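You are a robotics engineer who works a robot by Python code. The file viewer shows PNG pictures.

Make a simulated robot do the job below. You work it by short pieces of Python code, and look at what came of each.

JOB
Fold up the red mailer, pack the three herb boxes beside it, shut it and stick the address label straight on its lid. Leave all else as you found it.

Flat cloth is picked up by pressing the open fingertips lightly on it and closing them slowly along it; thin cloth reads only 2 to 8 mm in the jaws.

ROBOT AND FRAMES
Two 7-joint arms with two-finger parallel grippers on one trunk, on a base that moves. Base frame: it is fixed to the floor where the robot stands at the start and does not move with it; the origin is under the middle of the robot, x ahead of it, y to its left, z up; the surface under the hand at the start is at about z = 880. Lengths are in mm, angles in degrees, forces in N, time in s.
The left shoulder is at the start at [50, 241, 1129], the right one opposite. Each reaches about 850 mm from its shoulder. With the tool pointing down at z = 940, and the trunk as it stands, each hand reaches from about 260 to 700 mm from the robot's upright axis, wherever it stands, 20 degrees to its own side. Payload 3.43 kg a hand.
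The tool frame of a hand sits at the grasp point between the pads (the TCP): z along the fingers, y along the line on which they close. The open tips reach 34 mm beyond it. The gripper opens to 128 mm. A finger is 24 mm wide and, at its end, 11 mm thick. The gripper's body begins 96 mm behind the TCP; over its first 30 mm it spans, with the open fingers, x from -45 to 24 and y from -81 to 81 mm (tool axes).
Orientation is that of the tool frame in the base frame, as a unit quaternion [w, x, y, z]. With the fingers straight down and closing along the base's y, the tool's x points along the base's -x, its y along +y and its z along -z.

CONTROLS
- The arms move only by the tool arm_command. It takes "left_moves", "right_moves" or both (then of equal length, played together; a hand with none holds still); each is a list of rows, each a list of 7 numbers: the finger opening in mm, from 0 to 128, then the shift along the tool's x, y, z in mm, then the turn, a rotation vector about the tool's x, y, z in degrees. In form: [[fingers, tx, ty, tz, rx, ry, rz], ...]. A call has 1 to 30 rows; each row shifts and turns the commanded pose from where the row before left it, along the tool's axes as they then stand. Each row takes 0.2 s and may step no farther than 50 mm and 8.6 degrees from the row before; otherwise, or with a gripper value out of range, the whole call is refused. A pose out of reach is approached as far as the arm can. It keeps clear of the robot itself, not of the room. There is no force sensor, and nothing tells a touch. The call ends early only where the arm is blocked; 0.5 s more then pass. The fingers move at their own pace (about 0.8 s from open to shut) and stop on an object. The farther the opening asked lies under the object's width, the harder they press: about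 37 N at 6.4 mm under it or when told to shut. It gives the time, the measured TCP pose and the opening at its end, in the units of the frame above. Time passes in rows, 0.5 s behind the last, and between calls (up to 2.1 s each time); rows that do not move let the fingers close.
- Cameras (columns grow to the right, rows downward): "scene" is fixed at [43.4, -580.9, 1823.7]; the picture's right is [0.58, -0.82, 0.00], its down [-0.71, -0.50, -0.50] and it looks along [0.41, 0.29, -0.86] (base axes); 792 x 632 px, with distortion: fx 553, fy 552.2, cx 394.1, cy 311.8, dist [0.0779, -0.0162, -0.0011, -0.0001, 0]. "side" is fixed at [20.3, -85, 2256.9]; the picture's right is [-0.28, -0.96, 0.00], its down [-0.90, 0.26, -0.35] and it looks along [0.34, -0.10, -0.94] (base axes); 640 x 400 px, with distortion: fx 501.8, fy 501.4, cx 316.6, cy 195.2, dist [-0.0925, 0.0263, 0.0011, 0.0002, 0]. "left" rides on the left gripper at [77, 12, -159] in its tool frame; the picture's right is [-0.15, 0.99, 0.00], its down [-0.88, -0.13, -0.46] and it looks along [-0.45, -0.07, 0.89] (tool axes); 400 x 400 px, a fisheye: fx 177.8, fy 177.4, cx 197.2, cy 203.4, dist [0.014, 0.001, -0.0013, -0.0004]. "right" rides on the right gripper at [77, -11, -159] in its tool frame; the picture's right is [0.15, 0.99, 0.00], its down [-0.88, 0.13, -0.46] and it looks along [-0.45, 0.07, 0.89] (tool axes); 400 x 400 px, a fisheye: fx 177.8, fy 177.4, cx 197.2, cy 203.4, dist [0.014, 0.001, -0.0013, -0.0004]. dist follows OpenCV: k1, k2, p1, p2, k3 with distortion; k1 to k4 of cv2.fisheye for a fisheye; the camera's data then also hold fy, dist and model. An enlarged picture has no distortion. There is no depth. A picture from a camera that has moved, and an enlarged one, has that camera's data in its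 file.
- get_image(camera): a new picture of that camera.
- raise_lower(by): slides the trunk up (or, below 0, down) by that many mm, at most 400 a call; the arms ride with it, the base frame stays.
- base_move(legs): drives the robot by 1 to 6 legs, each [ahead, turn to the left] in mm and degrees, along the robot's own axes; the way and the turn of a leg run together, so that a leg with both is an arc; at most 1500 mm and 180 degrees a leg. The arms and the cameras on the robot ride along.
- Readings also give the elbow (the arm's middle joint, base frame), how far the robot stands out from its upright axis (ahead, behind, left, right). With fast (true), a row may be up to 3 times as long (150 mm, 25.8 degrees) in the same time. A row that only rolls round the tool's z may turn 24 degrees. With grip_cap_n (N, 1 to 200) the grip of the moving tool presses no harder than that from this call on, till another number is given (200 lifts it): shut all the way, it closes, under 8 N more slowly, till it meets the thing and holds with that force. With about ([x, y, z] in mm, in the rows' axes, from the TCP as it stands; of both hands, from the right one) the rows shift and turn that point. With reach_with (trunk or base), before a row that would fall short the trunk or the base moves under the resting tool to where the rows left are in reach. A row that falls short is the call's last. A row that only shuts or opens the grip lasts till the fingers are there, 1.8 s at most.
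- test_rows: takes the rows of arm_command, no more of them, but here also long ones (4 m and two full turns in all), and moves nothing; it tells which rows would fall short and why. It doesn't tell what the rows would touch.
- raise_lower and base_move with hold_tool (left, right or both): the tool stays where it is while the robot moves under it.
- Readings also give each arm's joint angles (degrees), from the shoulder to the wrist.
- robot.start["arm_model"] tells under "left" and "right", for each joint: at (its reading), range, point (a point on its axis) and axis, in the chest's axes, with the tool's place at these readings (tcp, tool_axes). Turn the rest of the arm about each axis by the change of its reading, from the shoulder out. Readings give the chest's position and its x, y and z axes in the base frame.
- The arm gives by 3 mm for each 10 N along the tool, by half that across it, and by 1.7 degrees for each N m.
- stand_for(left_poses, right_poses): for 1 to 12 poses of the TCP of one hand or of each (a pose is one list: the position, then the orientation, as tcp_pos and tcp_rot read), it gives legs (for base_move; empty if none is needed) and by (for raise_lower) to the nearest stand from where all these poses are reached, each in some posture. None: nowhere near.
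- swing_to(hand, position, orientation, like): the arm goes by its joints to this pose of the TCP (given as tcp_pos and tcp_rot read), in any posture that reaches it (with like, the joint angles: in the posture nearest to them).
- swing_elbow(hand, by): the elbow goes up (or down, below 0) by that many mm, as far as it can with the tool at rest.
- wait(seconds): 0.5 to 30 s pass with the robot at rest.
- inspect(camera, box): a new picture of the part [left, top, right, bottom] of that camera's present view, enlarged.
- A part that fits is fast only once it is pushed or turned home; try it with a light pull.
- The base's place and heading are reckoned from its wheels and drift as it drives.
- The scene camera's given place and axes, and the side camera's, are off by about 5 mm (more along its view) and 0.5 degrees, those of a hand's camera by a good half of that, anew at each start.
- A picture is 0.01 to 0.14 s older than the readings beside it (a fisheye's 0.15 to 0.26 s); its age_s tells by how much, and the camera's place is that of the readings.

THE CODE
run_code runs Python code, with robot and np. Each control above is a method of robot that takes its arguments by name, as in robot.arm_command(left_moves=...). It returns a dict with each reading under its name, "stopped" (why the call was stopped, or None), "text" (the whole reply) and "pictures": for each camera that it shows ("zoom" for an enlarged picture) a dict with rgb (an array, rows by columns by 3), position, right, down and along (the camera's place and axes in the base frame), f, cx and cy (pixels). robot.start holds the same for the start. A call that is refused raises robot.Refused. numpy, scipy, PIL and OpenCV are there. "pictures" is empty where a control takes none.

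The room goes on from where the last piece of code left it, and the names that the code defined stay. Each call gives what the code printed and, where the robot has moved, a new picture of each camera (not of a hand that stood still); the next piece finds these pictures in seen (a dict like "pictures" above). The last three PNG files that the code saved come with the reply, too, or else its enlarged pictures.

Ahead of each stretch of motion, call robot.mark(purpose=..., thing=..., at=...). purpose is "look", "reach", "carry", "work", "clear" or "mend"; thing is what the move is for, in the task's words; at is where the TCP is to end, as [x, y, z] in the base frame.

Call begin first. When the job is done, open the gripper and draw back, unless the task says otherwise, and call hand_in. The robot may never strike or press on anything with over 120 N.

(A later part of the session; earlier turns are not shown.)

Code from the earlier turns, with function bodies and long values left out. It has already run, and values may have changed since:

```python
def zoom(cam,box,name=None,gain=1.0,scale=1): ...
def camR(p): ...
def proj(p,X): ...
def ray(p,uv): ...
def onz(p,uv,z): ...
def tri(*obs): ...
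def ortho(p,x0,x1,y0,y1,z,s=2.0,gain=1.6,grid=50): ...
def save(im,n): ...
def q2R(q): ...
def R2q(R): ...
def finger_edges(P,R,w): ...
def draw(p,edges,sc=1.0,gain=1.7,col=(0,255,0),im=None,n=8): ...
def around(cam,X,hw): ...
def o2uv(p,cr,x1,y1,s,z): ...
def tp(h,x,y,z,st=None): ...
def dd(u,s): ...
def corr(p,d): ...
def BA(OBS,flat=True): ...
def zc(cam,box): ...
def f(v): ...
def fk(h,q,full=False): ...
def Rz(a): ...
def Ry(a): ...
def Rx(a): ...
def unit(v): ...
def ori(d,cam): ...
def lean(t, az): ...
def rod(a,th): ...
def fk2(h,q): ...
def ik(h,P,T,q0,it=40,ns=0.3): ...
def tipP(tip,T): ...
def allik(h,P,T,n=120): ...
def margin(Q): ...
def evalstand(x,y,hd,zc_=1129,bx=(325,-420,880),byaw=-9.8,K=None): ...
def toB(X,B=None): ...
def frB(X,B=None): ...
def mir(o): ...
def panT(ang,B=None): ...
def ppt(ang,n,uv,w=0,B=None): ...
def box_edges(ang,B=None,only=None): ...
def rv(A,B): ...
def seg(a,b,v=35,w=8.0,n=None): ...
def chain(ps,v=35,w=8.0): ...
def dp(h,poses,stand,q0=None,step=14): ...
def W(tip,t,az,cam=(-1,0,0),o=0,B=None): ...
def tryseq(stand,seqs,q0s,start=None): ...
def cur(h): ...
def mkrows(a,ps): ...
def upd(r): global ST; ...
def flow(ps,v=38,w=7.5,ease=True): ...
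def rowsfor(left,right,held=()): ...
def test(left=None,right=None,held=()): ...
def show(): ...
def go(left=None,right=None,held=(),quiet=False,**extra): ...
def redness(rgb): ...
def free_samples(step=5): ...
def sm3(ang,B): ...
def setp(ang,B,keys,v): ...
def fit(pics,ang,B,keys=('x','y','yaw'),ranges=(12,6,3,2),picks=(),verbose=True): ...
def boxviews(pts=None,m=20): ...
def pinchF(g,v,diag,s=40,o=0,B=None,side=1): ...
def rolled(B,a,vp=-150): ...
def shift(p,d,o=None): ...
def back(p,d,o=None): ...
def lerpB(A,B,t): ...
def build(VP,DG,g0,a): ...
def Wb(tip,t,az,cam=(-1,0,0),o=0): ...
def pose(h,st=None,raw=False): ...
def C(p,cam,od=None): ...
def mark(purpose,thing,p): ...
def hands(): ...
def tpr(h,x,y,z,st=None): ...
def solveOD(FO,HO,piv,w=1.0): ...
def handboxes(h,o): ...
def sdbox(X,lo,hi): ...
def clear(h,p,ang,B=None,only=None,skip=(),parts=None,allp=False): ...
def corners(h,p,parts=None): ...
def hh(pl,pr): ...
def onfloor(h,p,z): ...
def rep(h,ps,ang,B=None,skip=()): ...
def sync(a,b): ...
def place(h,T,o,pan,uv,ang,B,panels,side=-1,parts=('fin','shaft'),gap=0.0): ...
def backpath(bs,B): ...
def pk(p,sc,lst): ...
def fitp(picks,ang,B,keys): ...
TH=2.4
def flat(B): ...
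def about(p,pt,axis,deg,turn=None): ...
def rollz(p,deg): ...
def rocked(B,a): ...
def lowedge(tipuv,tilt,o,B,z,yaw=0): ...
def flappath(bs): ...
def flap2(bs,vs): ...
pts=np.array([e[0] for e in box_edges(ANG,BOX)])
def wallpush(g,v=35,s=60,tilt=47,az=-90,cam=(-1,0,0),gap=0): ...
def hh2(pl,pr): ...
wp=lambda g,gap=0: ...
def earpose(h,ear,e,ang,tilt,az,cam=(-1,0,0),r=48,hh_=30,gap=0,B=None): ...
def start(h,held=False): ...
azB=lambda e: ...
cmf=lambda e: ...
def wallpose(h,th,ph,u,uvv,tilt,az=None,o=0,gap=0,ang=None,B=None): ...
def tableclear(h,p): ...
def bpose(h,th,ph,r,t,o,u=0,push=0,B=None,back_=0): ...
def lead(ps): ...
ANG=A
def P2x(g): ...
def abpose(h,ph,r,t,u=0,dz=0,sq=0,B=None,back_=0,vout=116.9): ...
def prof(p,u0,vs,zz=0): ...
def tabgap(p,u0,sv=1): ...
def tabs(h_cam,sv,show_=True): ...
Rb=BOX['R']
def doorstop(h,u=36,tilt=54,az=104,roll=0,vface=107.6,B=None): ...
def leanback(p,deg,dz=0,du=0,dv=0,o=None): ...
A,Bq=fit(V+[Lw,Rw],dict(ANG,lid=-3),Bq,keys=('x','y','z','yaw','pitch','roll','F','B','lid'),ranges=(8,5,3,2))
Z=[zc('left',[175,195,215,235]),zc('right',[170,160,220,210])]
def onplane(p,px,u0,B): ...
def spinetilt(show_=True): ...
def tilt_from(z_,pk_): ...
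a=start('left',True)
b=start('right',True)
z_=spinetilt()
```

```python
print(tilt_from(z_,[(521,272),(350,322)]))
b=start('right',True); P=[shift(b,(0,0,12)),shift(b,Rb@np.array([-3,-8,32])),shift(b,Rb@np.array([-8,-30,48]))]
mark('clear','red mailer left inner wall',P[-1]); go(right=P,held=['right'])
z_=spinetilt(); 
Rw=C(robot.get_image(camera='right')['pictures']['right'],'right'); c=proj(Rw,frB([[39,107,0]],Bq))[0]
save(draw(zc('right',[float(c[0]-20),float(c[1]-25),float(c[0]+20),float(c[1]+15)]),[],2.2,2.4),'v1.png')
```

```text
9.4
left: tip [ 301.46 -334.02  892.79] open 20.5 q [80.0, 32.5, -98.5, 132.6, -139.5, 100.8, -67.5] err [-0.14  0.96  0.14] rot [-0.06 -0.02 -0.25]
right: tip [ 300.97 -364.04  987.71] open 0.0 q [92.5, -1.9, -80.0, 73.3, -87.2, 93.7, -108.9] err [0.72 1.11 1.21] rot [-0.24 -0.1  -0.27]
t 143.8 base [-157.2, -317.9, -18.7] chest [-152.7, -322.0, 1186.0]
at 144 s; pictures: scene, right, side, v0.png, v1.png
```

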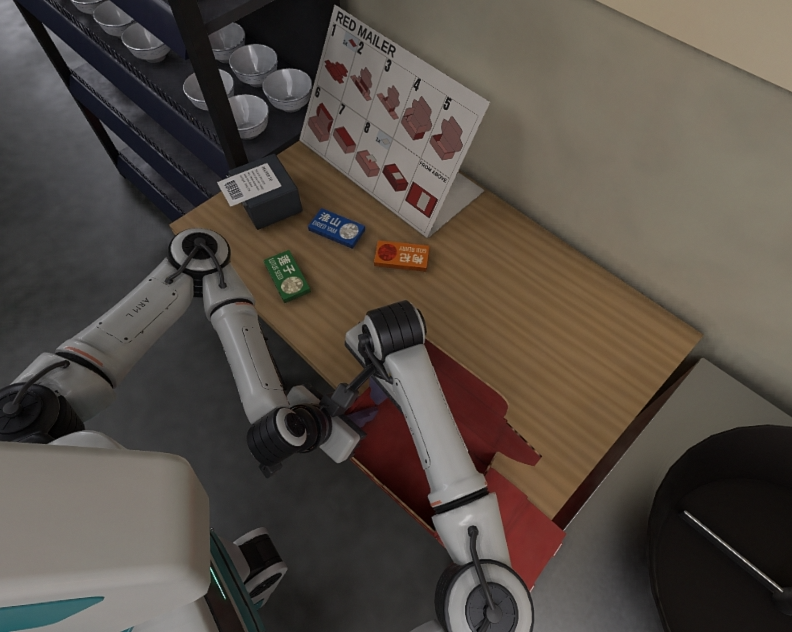

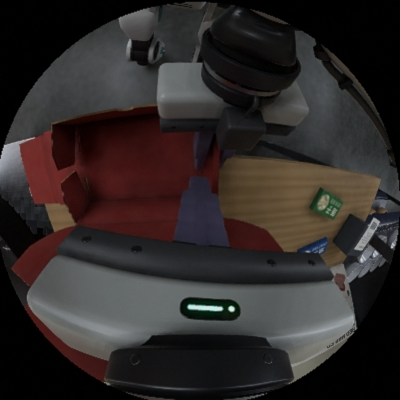

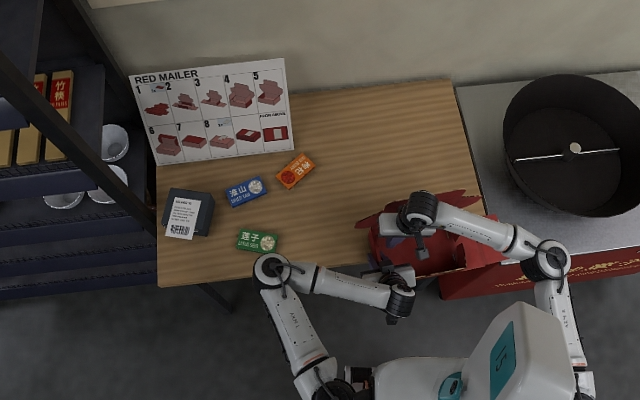

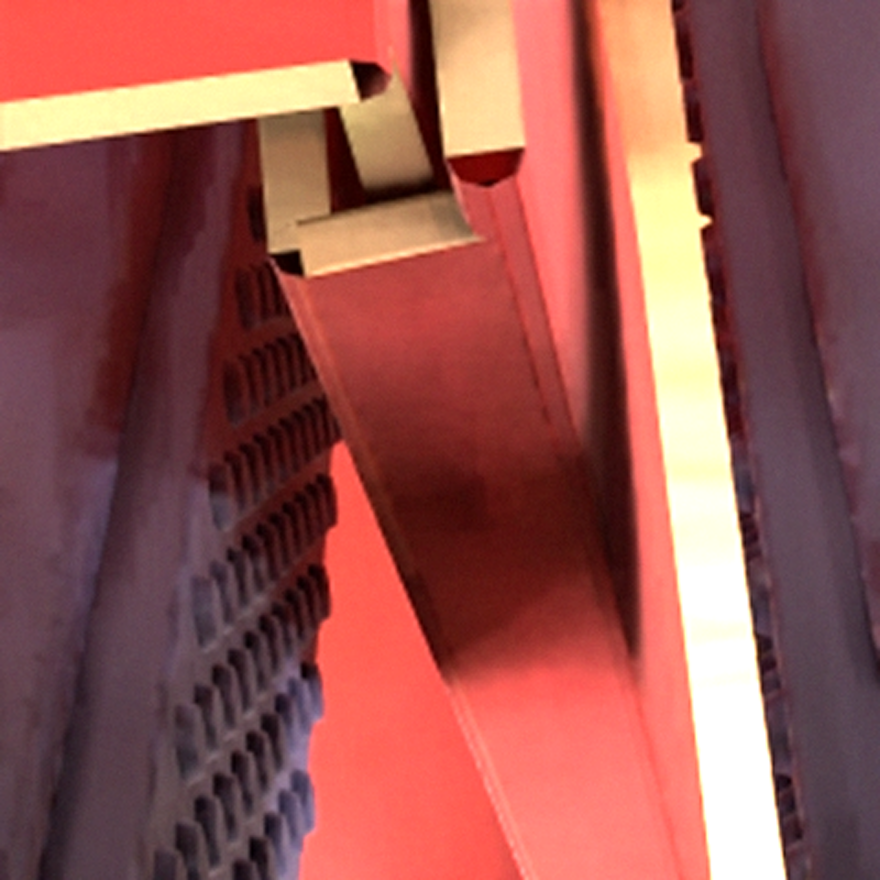

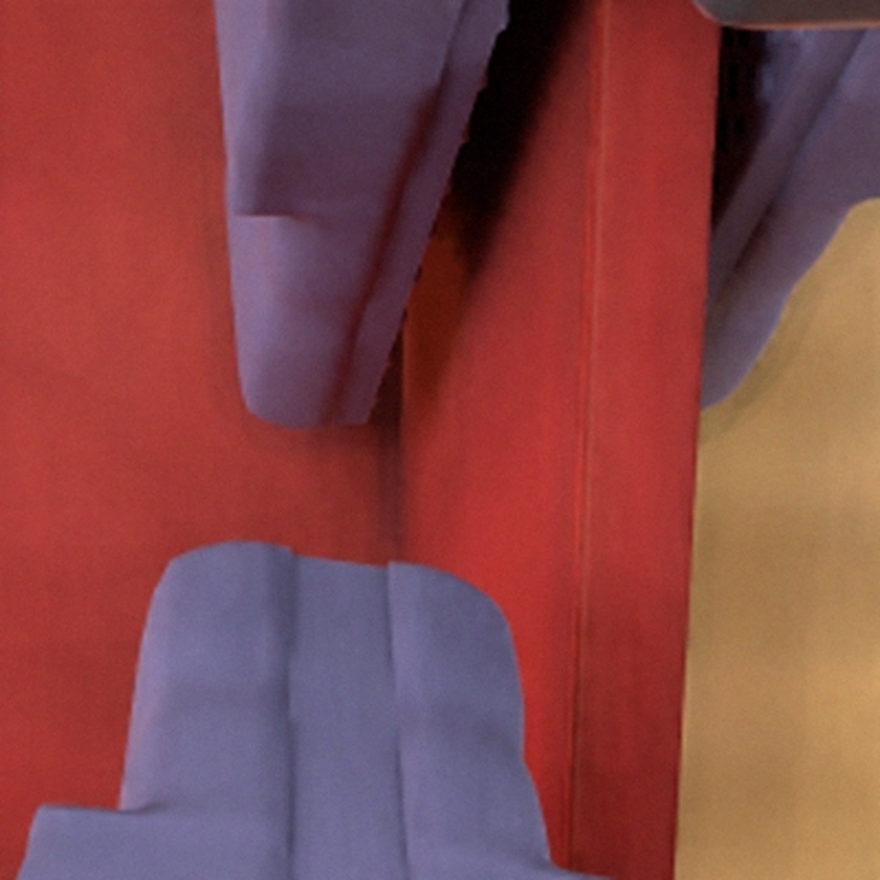

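```python
ANG.update(F=81,B=81,lid=0,sL=86,iL=94,dR=-10,eFR=81,eBR=83)
B0=dict(c=np.array([278.,-444,883]),R=Rz(-5.9)); V=boxviews(pts,30); A,Bq=fit(V,ANG,B0,keys=('x','y','yaw','B','lid','dR'))
BOX=Bq; Rb=BOX['R']; ANG=A
def panclear(h,p):
    X=corners(h,p); r=np.hypot(X[:,0]-443,X[:,1]+1031)-239; z=X[:,2]-950
    return round(float(np.min(np.where(r<0,z,np.where(z>0,np.hypot(r,z),r)))))
a=start('left'); b=start('right'); print(toB(a[0]),toB(b[0]))
pinL=Wb((28,46,0),0,0,(-1,0,0),70)
l1=back(a,55,24); l2=Wb((-48,108,108),28,180,(-1,0,-1),40); l3=Wb((5,52,85),6,180,(-1,0,-1),70)
pL=flow([a,l1,l2,l3,shift(pinL,(0,0,8))],v=36)+[shift(pinL,(0,0,-3)),shift(pinL,(0,0,-13))]
s0=Wb((-24,-288,-18),49,-92)
pR=flow([b,Wb((0,-60,112),16,-92),Wb((-18,-200,95),38,-92),Wb((-24,-296,25),49,-92),s0],v=42)
rep('left',pL,ANG,BOX); rep('right',pR,ANG,BOX); print([panclear('right',p) for p in pR])
sL=[a]*2+pL; n=max(len(sL),len(pR)); print([hh2(x,y)[0] for x,y in zip(sL,pR+[pR[-1]]*9)])
ph1=[wallpose('right',*x) for x in [(2,2,-24,259,49,92),(10,7,-22,256,49,92),(22,12,-18,252,49,92),(36,14,-14,248,47,96),(50,14,-8,245,46,104),(64,15,-3,242,44,113),(78,15,0,241,42,122)]]
print([panclear('right',p) for p,_ in ph1])
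test(left=sL,right=pR+[p for p,_ in ph1])
for i,p in enumerate(V): save(draw(p,box_edges(A,Bq)+hands(),1.3),f'v{i}.png')
```

```text
fit n 286 med 0.5 c [ 280.59 -443.67  883.  ] ypr [-6.33  0.    0.  ] {'F': 81.0, 'B': 85.6, 'lid': -2.1, 'dL': 10.7, 'eFL': 90.0, 'eFR': 81.0, 'eBR': 83.0, 'eBL': 90.0, 'oL': 90.0, 'sL': 86.0, 'iL': 94.0, 'dR': 7.9}
[  8.79 110.72   9.71] [ 11.12  80.68 103.98]
left 5:oL/shaft+1 6:sL/fin+1 8:oL/fin+1 31:oL/fin+1 27:oL/fin+1 19:iL/fin+1 14:iL/fin+1 14:sL/fin+1 10:iL/shaft+1 7:lid/bump -3:base/fin+1 -6:base/fin-1
right 35:tuck/bump 38:tuck/bump 42:tuck/bump 46:tuck/bump 51:tuck/bump 37:eFR/fin-1 50:eFR/fin+1 77:eFR/fin+1 71:iR/fin-1 50:iR/fin-1 39:iR/fin-1 23:iR/fin+1 14:iR/fin+1
[368, 342, 311, 279, 241, 198, 157, 119, 82, 44, 21, 10, 4]
[32, 48, 70, 103, 126, 164, 200, 216, 238, 271, 286, 285, 281, 279]
[17, 24, 47, 80, 114, 150, 186]
test 20 rows: right hand would fall short: row 11, 12, 13 (row 11: joint 6, 7 at its end (1 is at the shoulder); short by 32.0 mm and 3.0 degrees; another posture of the arm reaches the last pose; with reach_with the robot looks for a place from which the rows are in reach)
at 144 s; pictures: scene, side, v0.png, v1.png
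```

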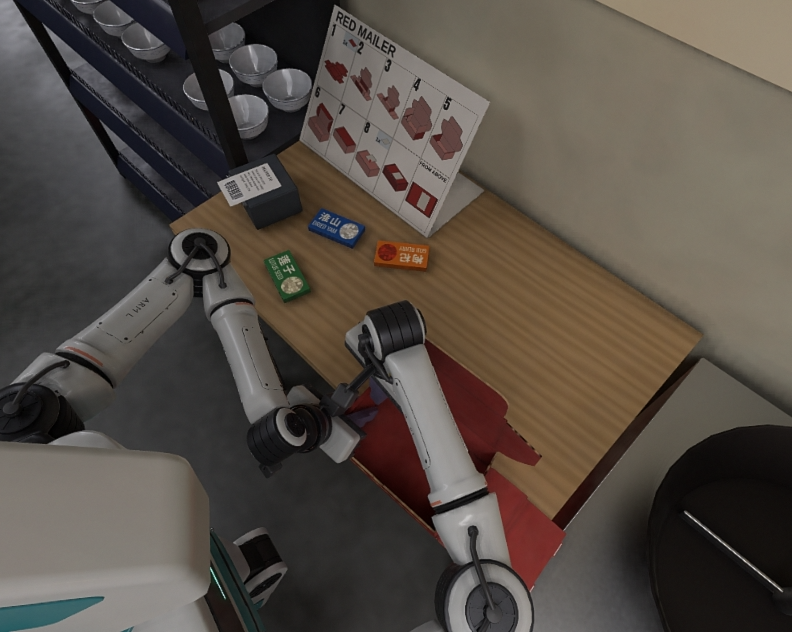

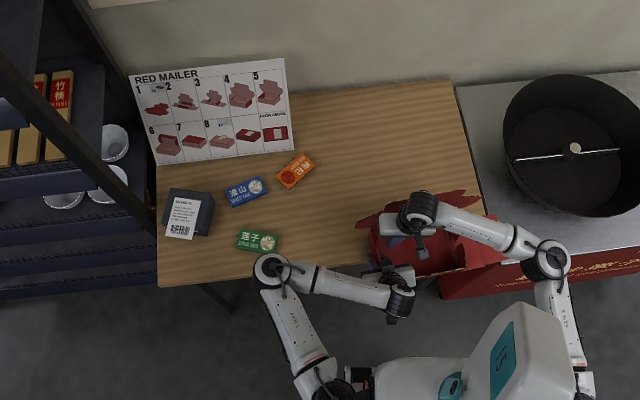

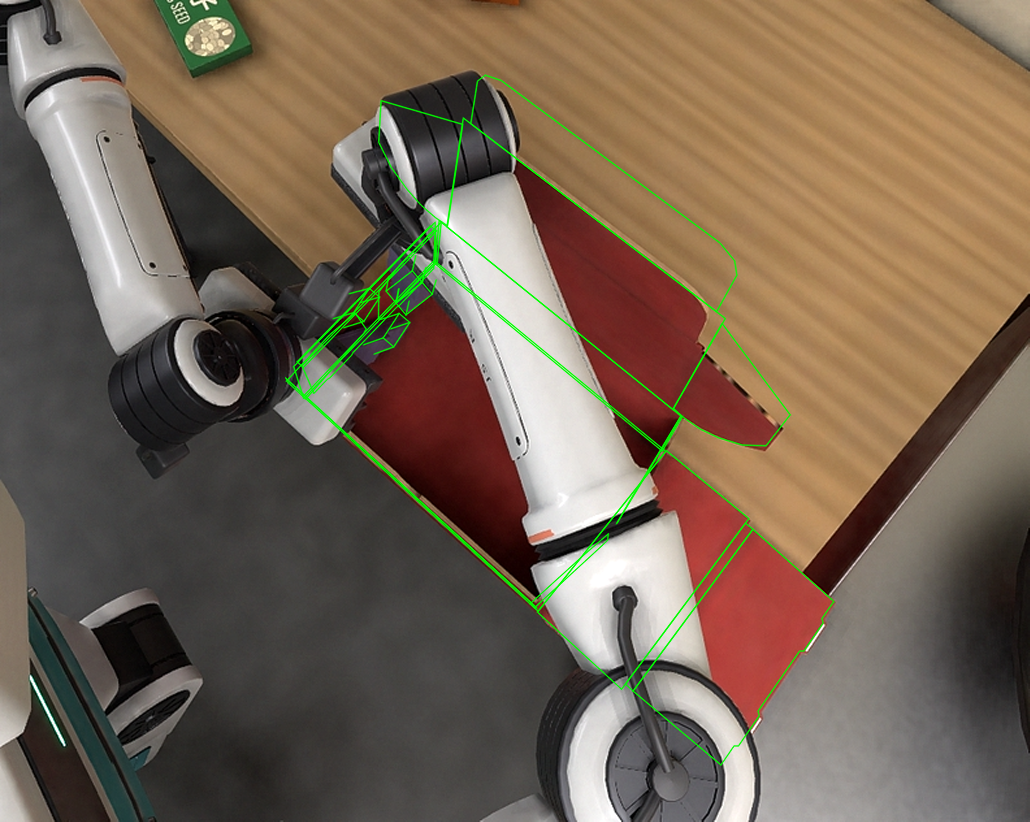

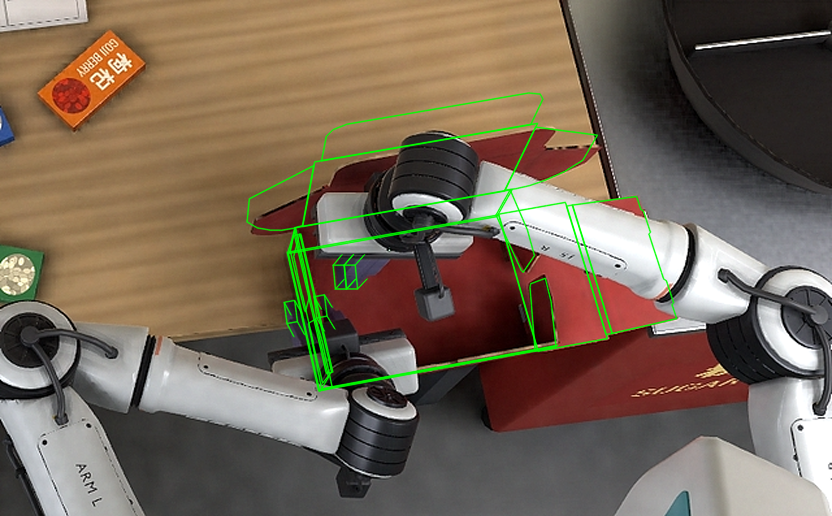

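```python
A,Bq=fit(V,dict(ANG,B=81,lid=11,dR=-22),BOX,keys=('x','y','yaw','lid','dR'),ranges=(6,4,2)); BOX=Bq; Rb=BOX['R']; ANG=A
def Tw(h,t,bk,roll=0): sv=1 if h=='left' else -1; return BOX['R']@Ry(-bk)@ori(lean(t,sv*90),(-1,0,0))@Rz(-sv*roll)
def wallpose2(h,th,ph,u,uvv,t,bk,roll=0,gap=0):
    S='L' if h=='left' else 'R'; sv=1 if h=='left' else -1
    a=dict(ANG); a.update({'o'+S:th,'s'+S:ph/2,'i'+S:ph/2})
    return place(h,Tw(h,t,bk,roll),0,'i'+S,(u,sv*uvv),a,BOX,['i'+S],gap=gap),a
for t,bk,ro in ((40,0,0),(36,8,0),(36,15,0),(40,10,12),(34,10,10),(30,15,0)):
    s0=(frB((-15,-284,-17)),Tw('right',t,bk,ro),0)
    pR=flow([b,(frB((0,-60,112)),Tw('right',15,2),0),(frB((-12,-200,95)),Tw('right',t*0.85,bk*0.8,ro*0.8),0),(frB((-15,-290,25)),s0[1],0),s0],v=42)
    ph1=[wallpose2('right',*x) for x in [(2,2,-15,260,t,bk,ro),(10,7,-14,257,t,bk,ro),(22,12,-10,253,t+2,bk+2,ro*.7),(36,14,-6,249,t+3,bk+5,ro*.4),(50,14,-3,245,t+3,bk+10),(64,15,0,242,38,28),(78,15,0,241,37,33)]]
    print(t,bk,ro,min(panclear('right',p) for p in pR+[p for p,_ in ph1]),[toB(p[0]).round(0) for p,_ in ph1[:3]])
    test(left=sL,right=pR+[p for p,_ in ph1])
save(draw(V[0],box_edges(A,Bq)+hands(),1.3),'v0.png')
```

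```text
fit n 380 med 0.47 c [ 277.73 -443.85  883.  ] ypr [-5.65  0.    0.  ] {'F': 81.0, 'B': 81.0, 'lid': 13.1, 'dL': 10.7, 'eFL': 90.0, 'eFR': 81.0, 'eBR': 83.0, 'eBL': 90.0, 'oL': 90.0, 'sL': 86.0, 'iL': 94.0, 'dR': -36.4}
40 0 0 12 [array([ -15., -262.,  -20.]), array([ -14., -259.,   10.]), array([ -10., -246.,   48.])]
test 20 rows: right hand would fall short: row 11, 12, 13, 14, 15 (row 11: joint 7 at its end (1 is at the shoulder); short by 18.0 mm and 1.0 degrees; another posture of the arm reaches the last pose; with reach_with the robot looks for a place from which the rows are in reach)
36 8 0 27 [array([ -15., -262.,  -22.]), array([ -14., -260.,    9.]), array([ -10., -247.,   46.])]
test 20 rows: right hand would fall short: row 11, 12, 13, 14, 15 (row 11: joint 7 at its end (1 is at the shoulder); short by 18.0 mm and 1.0 degrees; another posture of the arm reaches the last pose; with reach_with the robot looks for a place from which the rows are in reach)
36 15 0 34 [array([ -15., -262.,  -22.]), array([ -14., -260.,    8.]), array([ -10., -248.,   46.])]
test 20 rows: right hand would fall short: row 11, 12, 13 (row 11: joint 7 at its end (1 is at the shoulder); short by 31.0 mm and 2.0 degrees; another posture of the arm reaches the last pose; with reach_with the robot looks for a place from which the rows are in reach)
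40 10 12 28 [array([ -15., -262.,  -22.]), array([ -14., -260.,    9.]), array([ -10., -246.,   48.])]
test 20 rows: every row is in reach
34 10 10 40 [array([ -15., -262.,  -26.]), array([ -14., -261.,    6.]), array([ -10., -247.,   46.])]
test 19 rows: every row is in reach
30 15 0 43 [array([ -15., -263.,  -38.]), array([ -14., -261.,    5.]), array([ -10., -249.,   44.])]
test 19 rows: right hand would fall short: row 10, 11, 12 (row 10: joint 7 at its end (1 is at the shoulder); short by 6.0 mm and 0.0 degrees; another posture of the arm reaches the last pose; with reach_with the robot looks for a place from which the rows are in reach)
at 144 s; pictures: scene, side, v0.png
```

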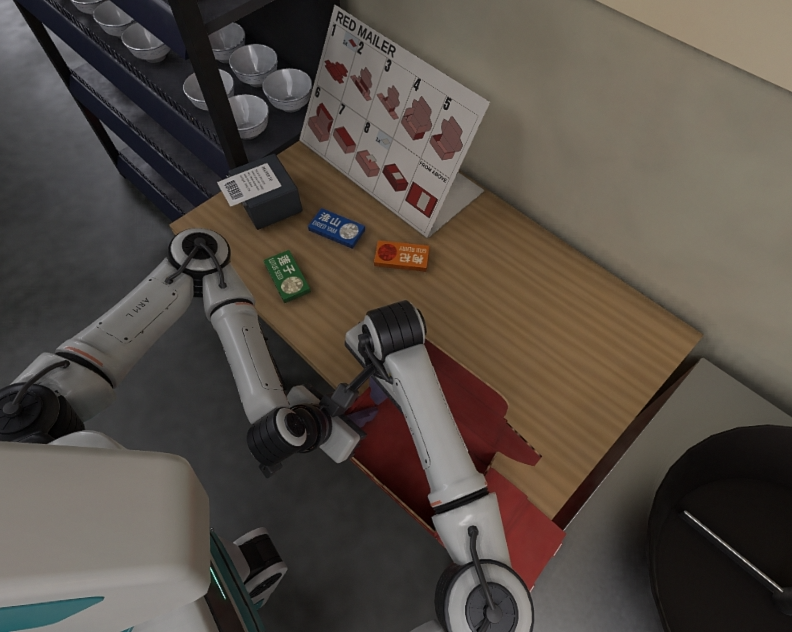

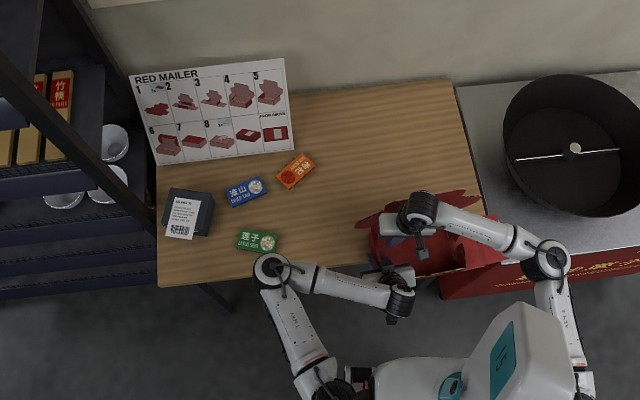

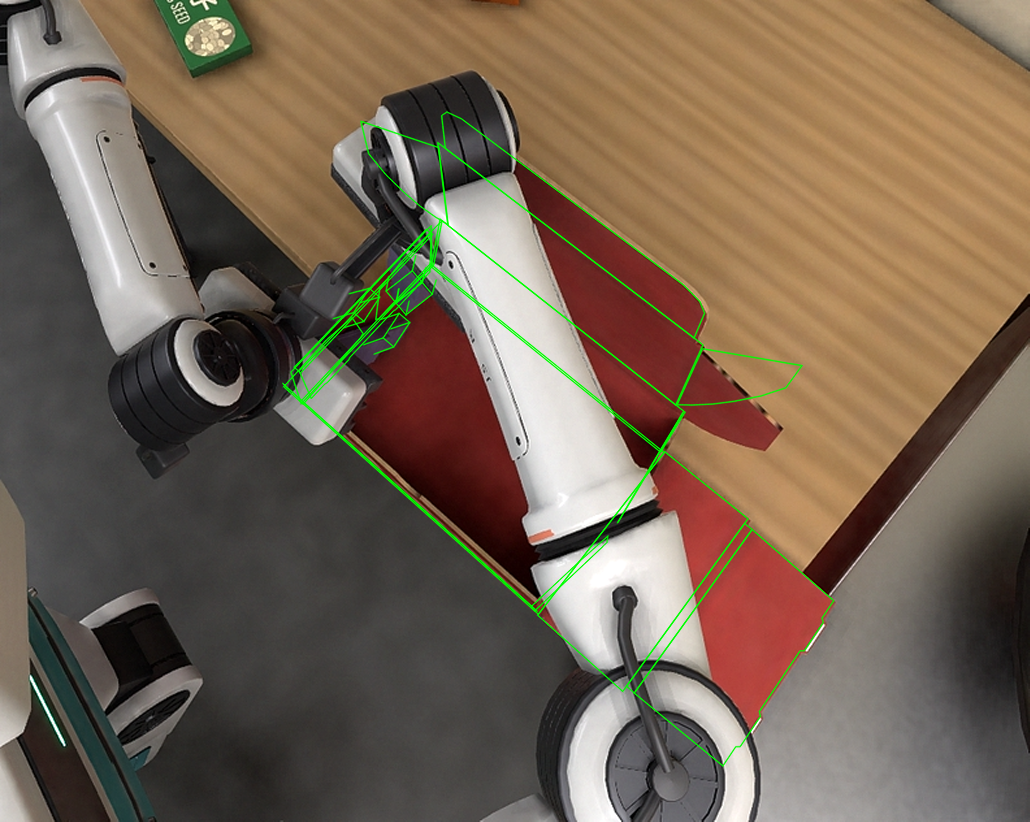

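```python
ANG.update(dR=0,B=82,lid=12,F=82)
t,bk,ro=39,10,14
a=start('left'); b=start('right')
pinL=Wb((25,46,0),0,0,(-1,0,0),70)
l1=back(a,55,24); l2=Wb((-48,108,108),28,180,(-1,0,-1),40); l3=Wb((3,52,85),6,180,(-1,0,-1),70)
pL=flow([a,l1,l2,l3,shift(pinL,(0,0,8))],v=36)+[shift(pinL,(0,0,-3)),shift(pinL,(0,0,-13))]; sL=[a]*2+pL
s0=(frB((-15,-285,-18)),Tw('right',t,bk,ro),0)
pR=flow([b,(frB((0,-60,112)),Tw('right',15,2),0),(frB((-12,-200,95)),Tw('right',t*0.85,bk*0.8,ro*0.8),0),(frB((-15,-288,25)),s0[1],0),s0],v=42)
rep('left',pL,ANG,BOX); rep('right',pR,ANG,BOX)
if test(left=sL,right=pR):
    mark('reach','red mailer right side wall and base',s0); go(left=sL,right=pR)
    V=boxviews(pts,30); A,Bq=fit(V,ANG,BOX,keys=('x','y','yaw','lid'),ranges=(6,4,2))
    for i,p in enumerate(V): save(draw(p,box_edges(A,Bq)+hands(),1.3),f'v{i}.png')
    print(toB(cur('right')[0],Bq),toB(cur('left')[0],Bq))
    Lw=C(robot.get_image(camera='left')['pictures']['left'],'left'); c=proj(Lw,frB([[-39,107,0]],Bq))[0]
    save(draw(zc('left',[float(c[0]-25),float(c[1]-25),float(c[0]+25),float(c[1]+25)]),[],2.2,2.4),'v2.png')
```

```text
left 6:oL/fin+1 7:oL/fin+1 8:sL/fin+1 31:oL/fin+1 27:sL/fin+1 19:iL/fin+1 14:iL/fin+1 14:iL/fin+1 -0:tuck/wrist -11:tuck/wrist -11:tuck/wrist -11:tuck/wrist
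right 3:tuck/bump 8:tuck/bump 13:tuck/bump 19:tuck/bump 25:tuck/bump 38:eFR/fin-1 48:eFR/fin+1 72:eFR/fin+1 74:iR/fin-1 50:iR/fin-1 33:iR/fin-1 15:iR/fin+1 10:iR/fin+1
test 14 rows: every row is in reach
left: tip [ 307.58 -399.61  883.24] open 69.7 q [88.5, 23.2, -93.8, 92.9, -91.8, 85.8, -97.0] err [ 0.44  0.93 13.24] rot [-0.02 -0.34  0.3 ]
right: tip [ 235.45 -724.17  868.  ] open 0.0 q [56.0, 55.9, -57.6, 75.3, -69.1, 80.4, -172.4] err [0.71 1.82 3.  ] rot [ 0.04 -0.23  0.07]
t 147.6 base [-157.2, -317.9, -18.7] chest [-156.0, -321.1, 1184.0]
fit n 541 med 0.61 c [ 278.   -444.04  883.  ] ypr [-5.84  0.    0.  ] {'F': 82.0, 'B': 82.0, 'lid': 11.8, 'dL': 10.7, 'eFL': 90.0, 'eFR': 81.0, 'eBR': 83.0, 'eBL': 90.0, 'oL': 90.0, 'sL': 86.0, 'iL': 94.0, 'dR': 0.0}
[ -13.82 -283.01  -15.  ] [24.91 47.21  0.24]
at 148 s; pictures: scene, right, left, side, v0.png, v1.png, v2.png
```

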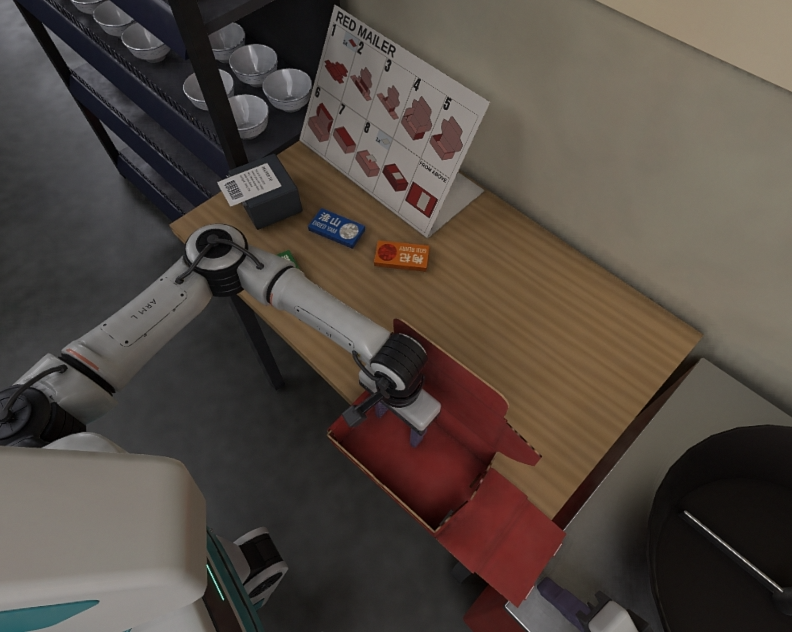

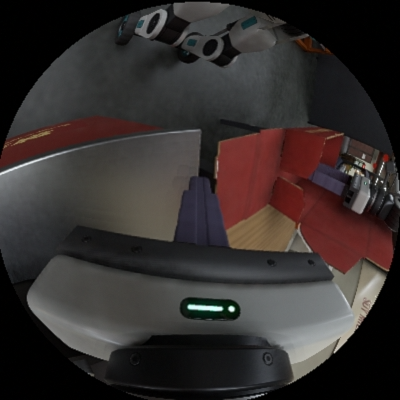

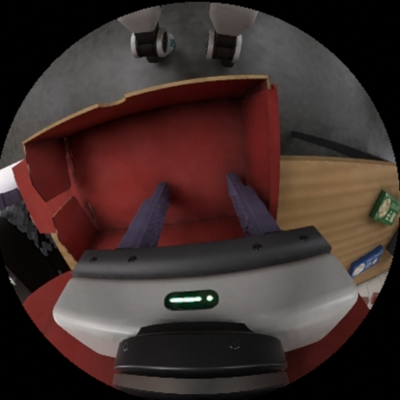

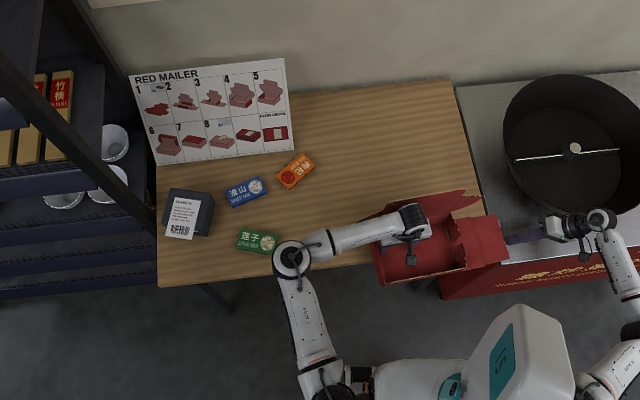

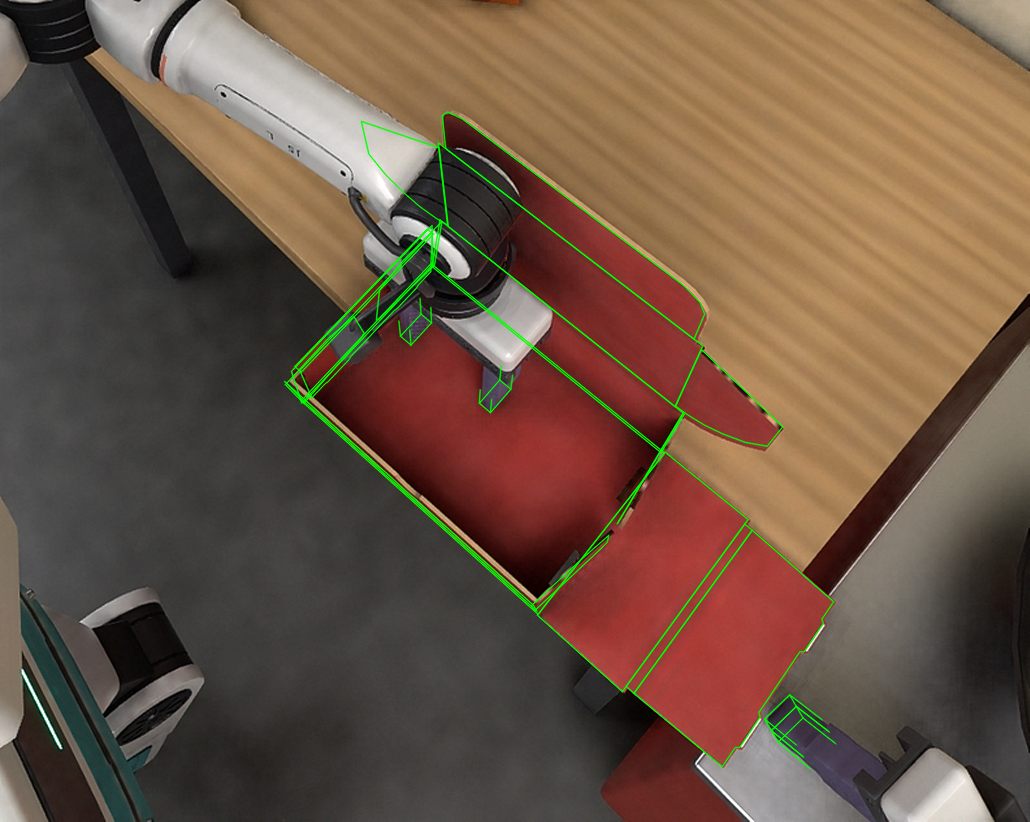

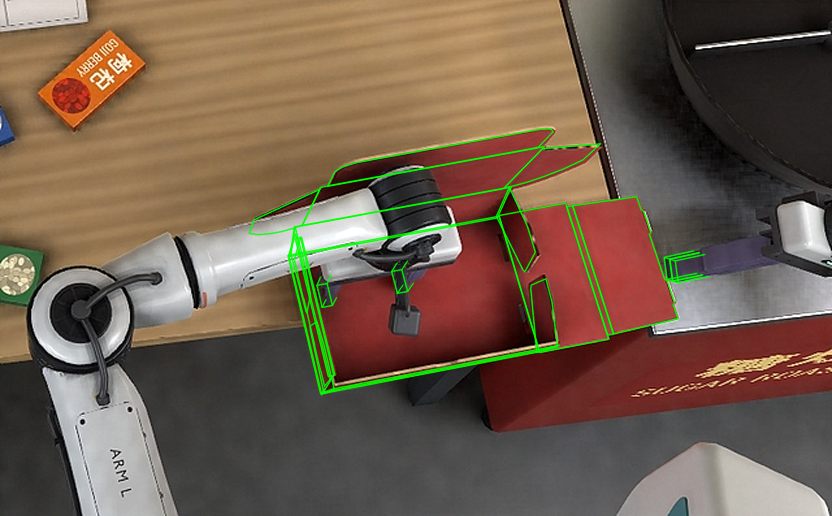

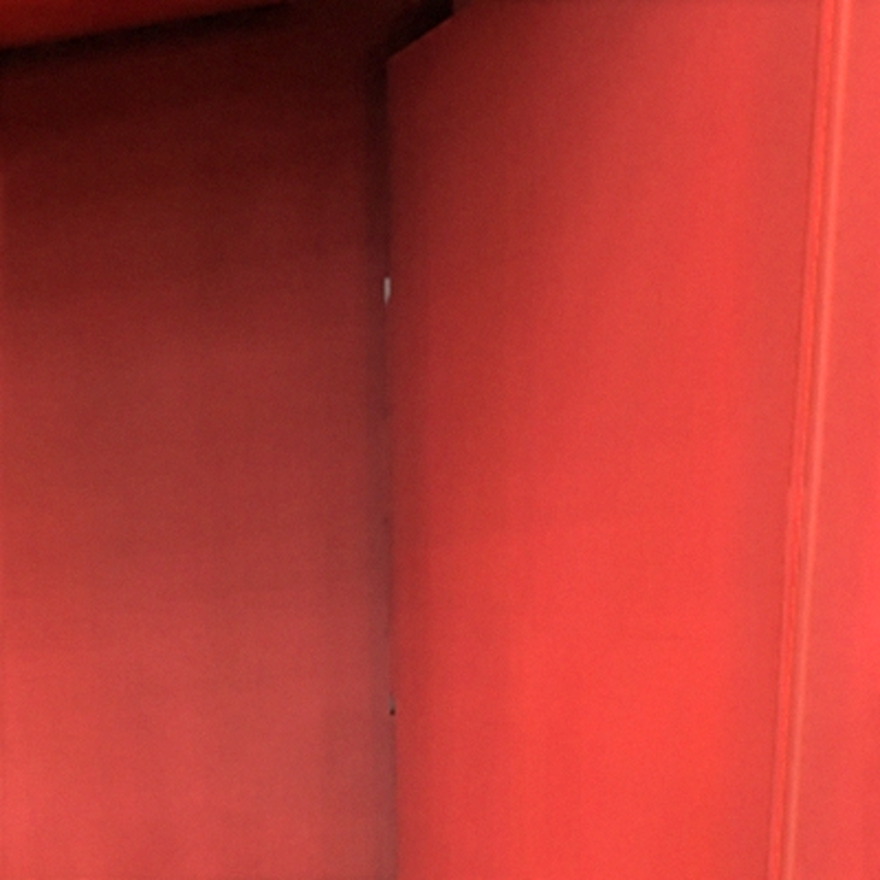

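```python
BOX=Bq; Rb=BOX['R']; ANG=dict(A,F=85,eBR=81)
def wang(h,th,ph):
    S='L' if h=='left' else 'R'; t1=min(0.7*ph,78); a=dict(ANG); a.update({'o'+S:th,'s'+S:t1,'i'+S:ph-t1,'eF'+S:90 if th>80 else 81,'eB'+S:90 if th>80 else 81}); return a
def bpose2(h,th,ph,r,t,bk,o=None,u=8,dz=0,sq=0,vout=116.9):
    S='L' if h=='left' else 'R'; sv=1 if h=='left' else -1; a=wang(h,th,ph)
    R,tt=panT(a,BOX)['i'+S]; X=R@np.array([u,sv*(196+r),-TH])+tt; n=-R[:,2]
    T=Tw(h,t,bk); y=T[:,1]*np.sign(T[:,1]@Rb[:,1]*sv)
    c=X+y*5.5*np.tanh(6*(n@y))+T[:,0]*12*np.tanh(6*(n@T[:,0]))
    c=c+n*(5.5*abs(n@y)+12*abs(n@T[:,0])-(c-X)@n); c=c+Rb[:,0]*(u-toB(c)[0])
    pad=c+y*5.5
    if o is None: o=(vout-sv*toB(pad)[1])/np.cos(np.radians(t))
    return (pad+y*o/2+np.array([0,0,dz]),T,max(0,o-sq)),a
t,bk,ro=39,10,14
ph1=[wallpose2('right',*x) for x in [(2,2,-14,261,t,bk,ro),(10,7,-13,258,t,bk+1,ro),(22,12,-9,254,41,13,10),(36,14,-5,250,42,17,5),(50,14,-1,247,41,22,0),(64,15,2,245,39,27,0),(77,15,5,244,37,32,0),(88,16,7,243,35,36,0)]]
ph2=[bpose2('right',*x) for x in [(93,27,53,33,40,22),(94,42,54,31,43,48),(94,58,55,29,46,66),(93,74,55,26,47,70),(92,90,55,23,47,68)]]
ph3=[bpose2('right',90.5,ph,55,t_,47,None,sq=1.5) for ph,t_ in ((104,19),(118,15),(132,11),(145,8),(157,5))]
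allp=ph1+ph2+ph3; PR=[p for p,_ in allp]
print([(toB(p[0]).round(0),round(p[2])) for p in PR]); rep('right',PR,[a for _,a in allp],BOX,skip=('iR',))
print([round(clear('right',p,a,BOX,only=['iR'])[0]) for p,a in allp]); print([round(clear('left',cur('left'),a,BOX,only=['iR'])[0]) for _,a in allp],[hh2(cur('left'),p)[0] for p in PR])
fin=bpose2('right',90.5,180,55,0,47,None,sq=9)[0]; print(toB(fin[0]))
topL=Wb((21,-109,77),7,90,(-1,-0.15,0),0); print(hh2(topL,fin))
test(right=lead(PR)+[fin])
```

```text
[(array([ -14., -263.,  -22.]), 0), (array([ -13., -261.,    9.]), 0), (array([  -9., -247.,   49.]), 0), (array([  -5., -225.,   80.]), 0), (array([  -1., -201.,  101.]), 0), (array([   2., -171.,  117.]), 0), (array([   5., -141.,  126.]), 0), (array([   7., -115.,  127.]), 0), (array([  14., -102.,  124.]), 22), (array([ 18., -99., 112.]), 48), (array([ 21., -94.,  99.]), 66), (array([ 21., -87.,  88.]), 70), (array([ 19., -84.,  75.]), 68), (array([ 17., -86.,  64.]), 64), (array([ 15., -88.,  52.]), 58), (array([ 12., -92.,  43.]), 49), (array([ 11., -97.,  36.]), 40), (array([   9., -102.,   31.]), 29)]
right 57:sR/fin+1 54:sR/fin+1 52:sR/fin+1 51:sR/fin+1 48:sR/fin+1 44:sR/fin-1 39:sR/fin-1 35:sR/fin-1 29:sR/fin-1 19:sR/fin-1 13:oR/fin-1 5:eBR/fin-1 0:oR/fin-1 0:oR/fin-1 0:oR/fin-1 -0:oR/fin-1 -0:oR/fin-1 -0:oR/fin-1
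[0, 0, 0, 0, 0, 0, 0, 0, 0, 1, 0, 0, 1, 1, 1, 1, 0, 0]
[195, 191, 184, 174, 160, 136, 106, 76, 49, 31, 28, 30, 29, 32, 39, 52, 67, 81] [257, 250, 230, 200, 171, 139, 110, 84, 61, 46, 35, 33, 36, 41, 45, 53, 62, 71]
[   8.   -112.3    18.75]
(29, 'fin+1', 'fin+1')
test 19 rows: every row is in reach
at 148 s; pictures: scene, side
```

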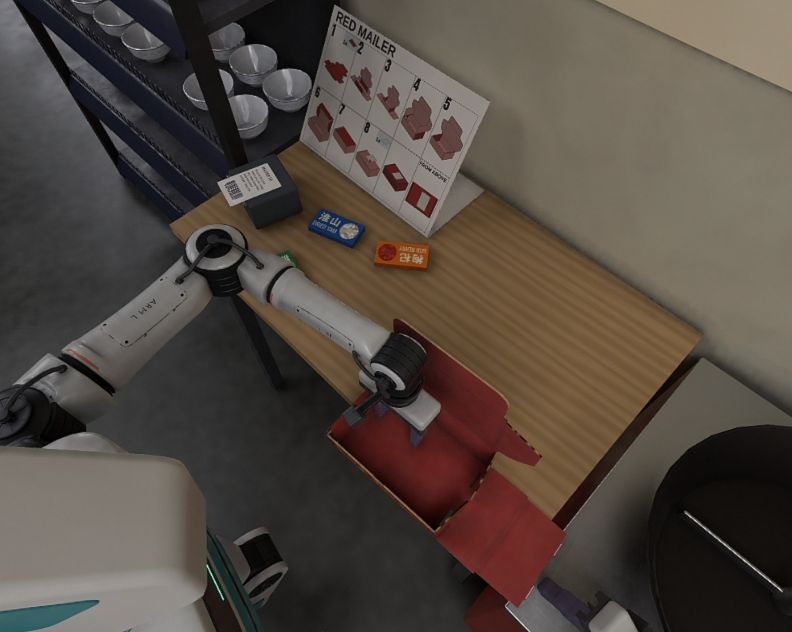

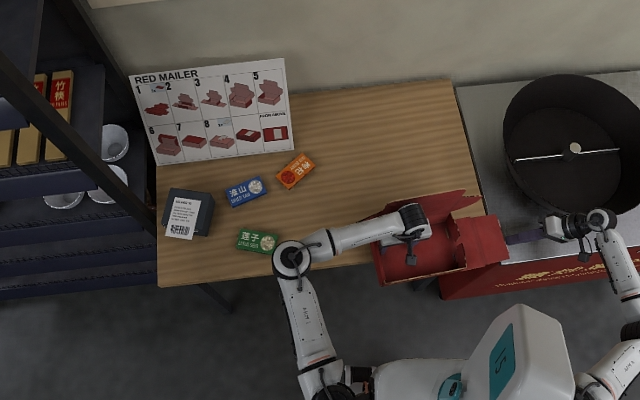

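```python
PR1=lead([p for p,_ in ph1+ph2]+[ph3[0][0]])[:-1]
mark('work','red mailer right side wall',PR1[-1]); go(right=PR1); print(toB(cur('right')[0]),toB(PR1[-1][0]))
A=ph2[-1][1]
Z=[zc('side',[400,190,500,290]),zc('scene',[390,430,530,570]),C(robot.get_image(camera='right')['pictures']['right'],'right')]
for i,p in enumerate(Z): save(draw(p,box_edges(A,BOX,only=['oR','sR','iR','F','B'])+hands(),(1.3,1.3,2.4)[i]),f'v{i}.png')
```

```text
Traceback (most recent call last):
  File "code115", line 2, in <module>
    mark('work','red mailer right side wall',PR1[-1]); go(right=PR1); print(toB(cur('right')[0]),toB(PR1[-1][0]))
                                                       ~~^^^^^^^^^^^
  File "code19", line 45, in go
    r=upd(robot.arm_command(**{a:b[i:i+sz] for a,b in kw.items()},**extra)); LOG.append(r['text'])
          ~~~~~~~~~~~~~~~~~^^^^^^^^^^^^^^^^^^^^^^^^^^^^^^^^^^^^^^^^^^^^^^^
Refused: row 5 steps farther than a row can; nothing moved
at 148 s; pictures: scene, side
```

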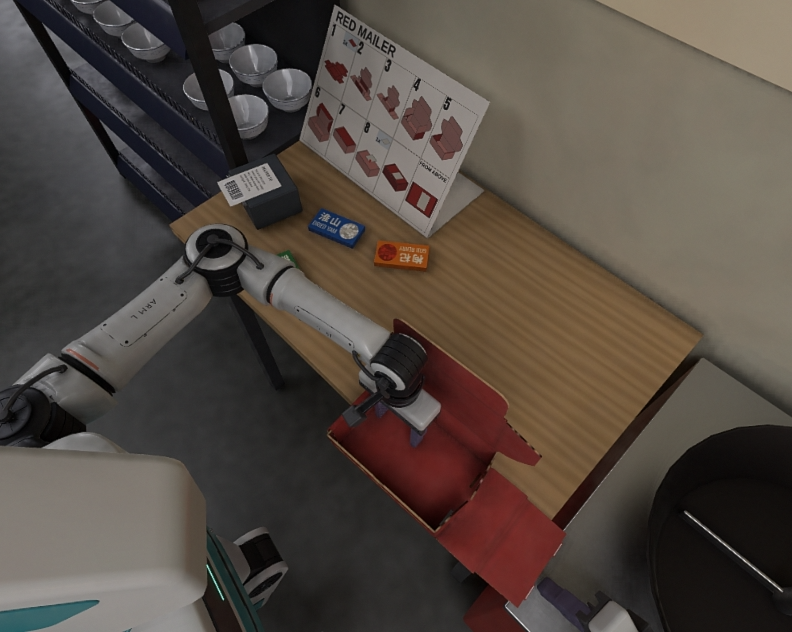

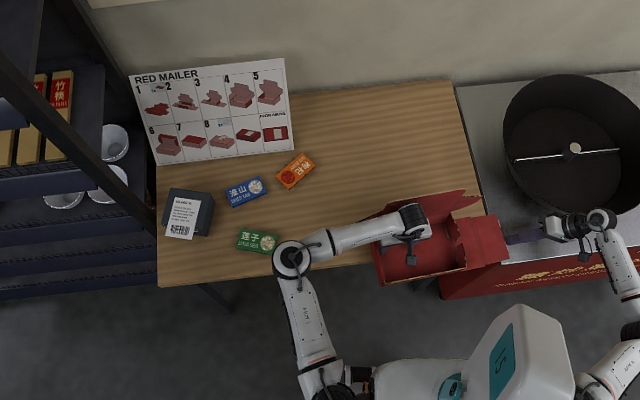

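```python
ph1=[wallpose2('right',*x) for x in [(2,2,-14,261,39,10,14),(10,7,-13,258,39,12,13),(22,12,-9,254,41,15,10),(36,14,-5,250,42,19,7),(50,14,-1,247,41,23,4),(64,15,2,245,39,27,1.5),(77,15,5,244,37,32,0),(88,16,7,243,35,36,0)]]
PR1=lead([p for p,_ in ph1+ph2]+[ph3[0][0]])[:-1]
def steps(h,ps,held=False):
    R=np.array(mkrows(start(h,held),ps)); return np.linalg.norm(R[:,1:4],axis=1).max().round(1),np.linalg.norm(R[:,4:],axis=1).max().round(1)
print(steps('right',PR1))
if test(right=PR1):
    mark('work','red mailer right side wall',PR1[-1]); go(right=PR1); print(toB(cur('right')[0]),toB(PR1[-1][0]))
    A=ph2[-1][1]
    Z=[zc('side',[400,190,500,290]),zc('scene',[390,430,530,570]),C(robot.get_image(camera='right')['pictures']['right'],'right')]
    for i,p in enumerate(Z): save(draw(p,box_edges(A,BOX,only=['oR','sR','iR','F','B'])+hands(),(1.3,1.3,2.4)[i]),f'v{i}.png')
```

```text
(np.float64(40.8), np.float64(6.5))
test 13 rows: every row is in reach
left: tip [ 307.48 -399.78  883.34] open 70.0 q [88.5, 23.3, -93.7, 93.0, -91.8, 85.7, -97.1] err [ 0.33  0.76 13.34] rot [ 0.1  -0.35  0.41]
right: tip [ 288.61 -532.12  960.06] open 66.3 q [51.9, 51.4, -59.8, 130.2, -133.7, 58.4, -128.2] err [-0.06 -2.97  2.56] rot [ 0.47 -0.55 -0.13]
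t 150.9 base [-157.2, -317.9, -18.7] chest [-156.1, -321.6, 1183.9]
[ 19.53 -86.55  77.06] [ 19.29 -83.59  74.51]
at 151 s; pictures: scene, right, side, v0.png, v1.png, v2.png
```

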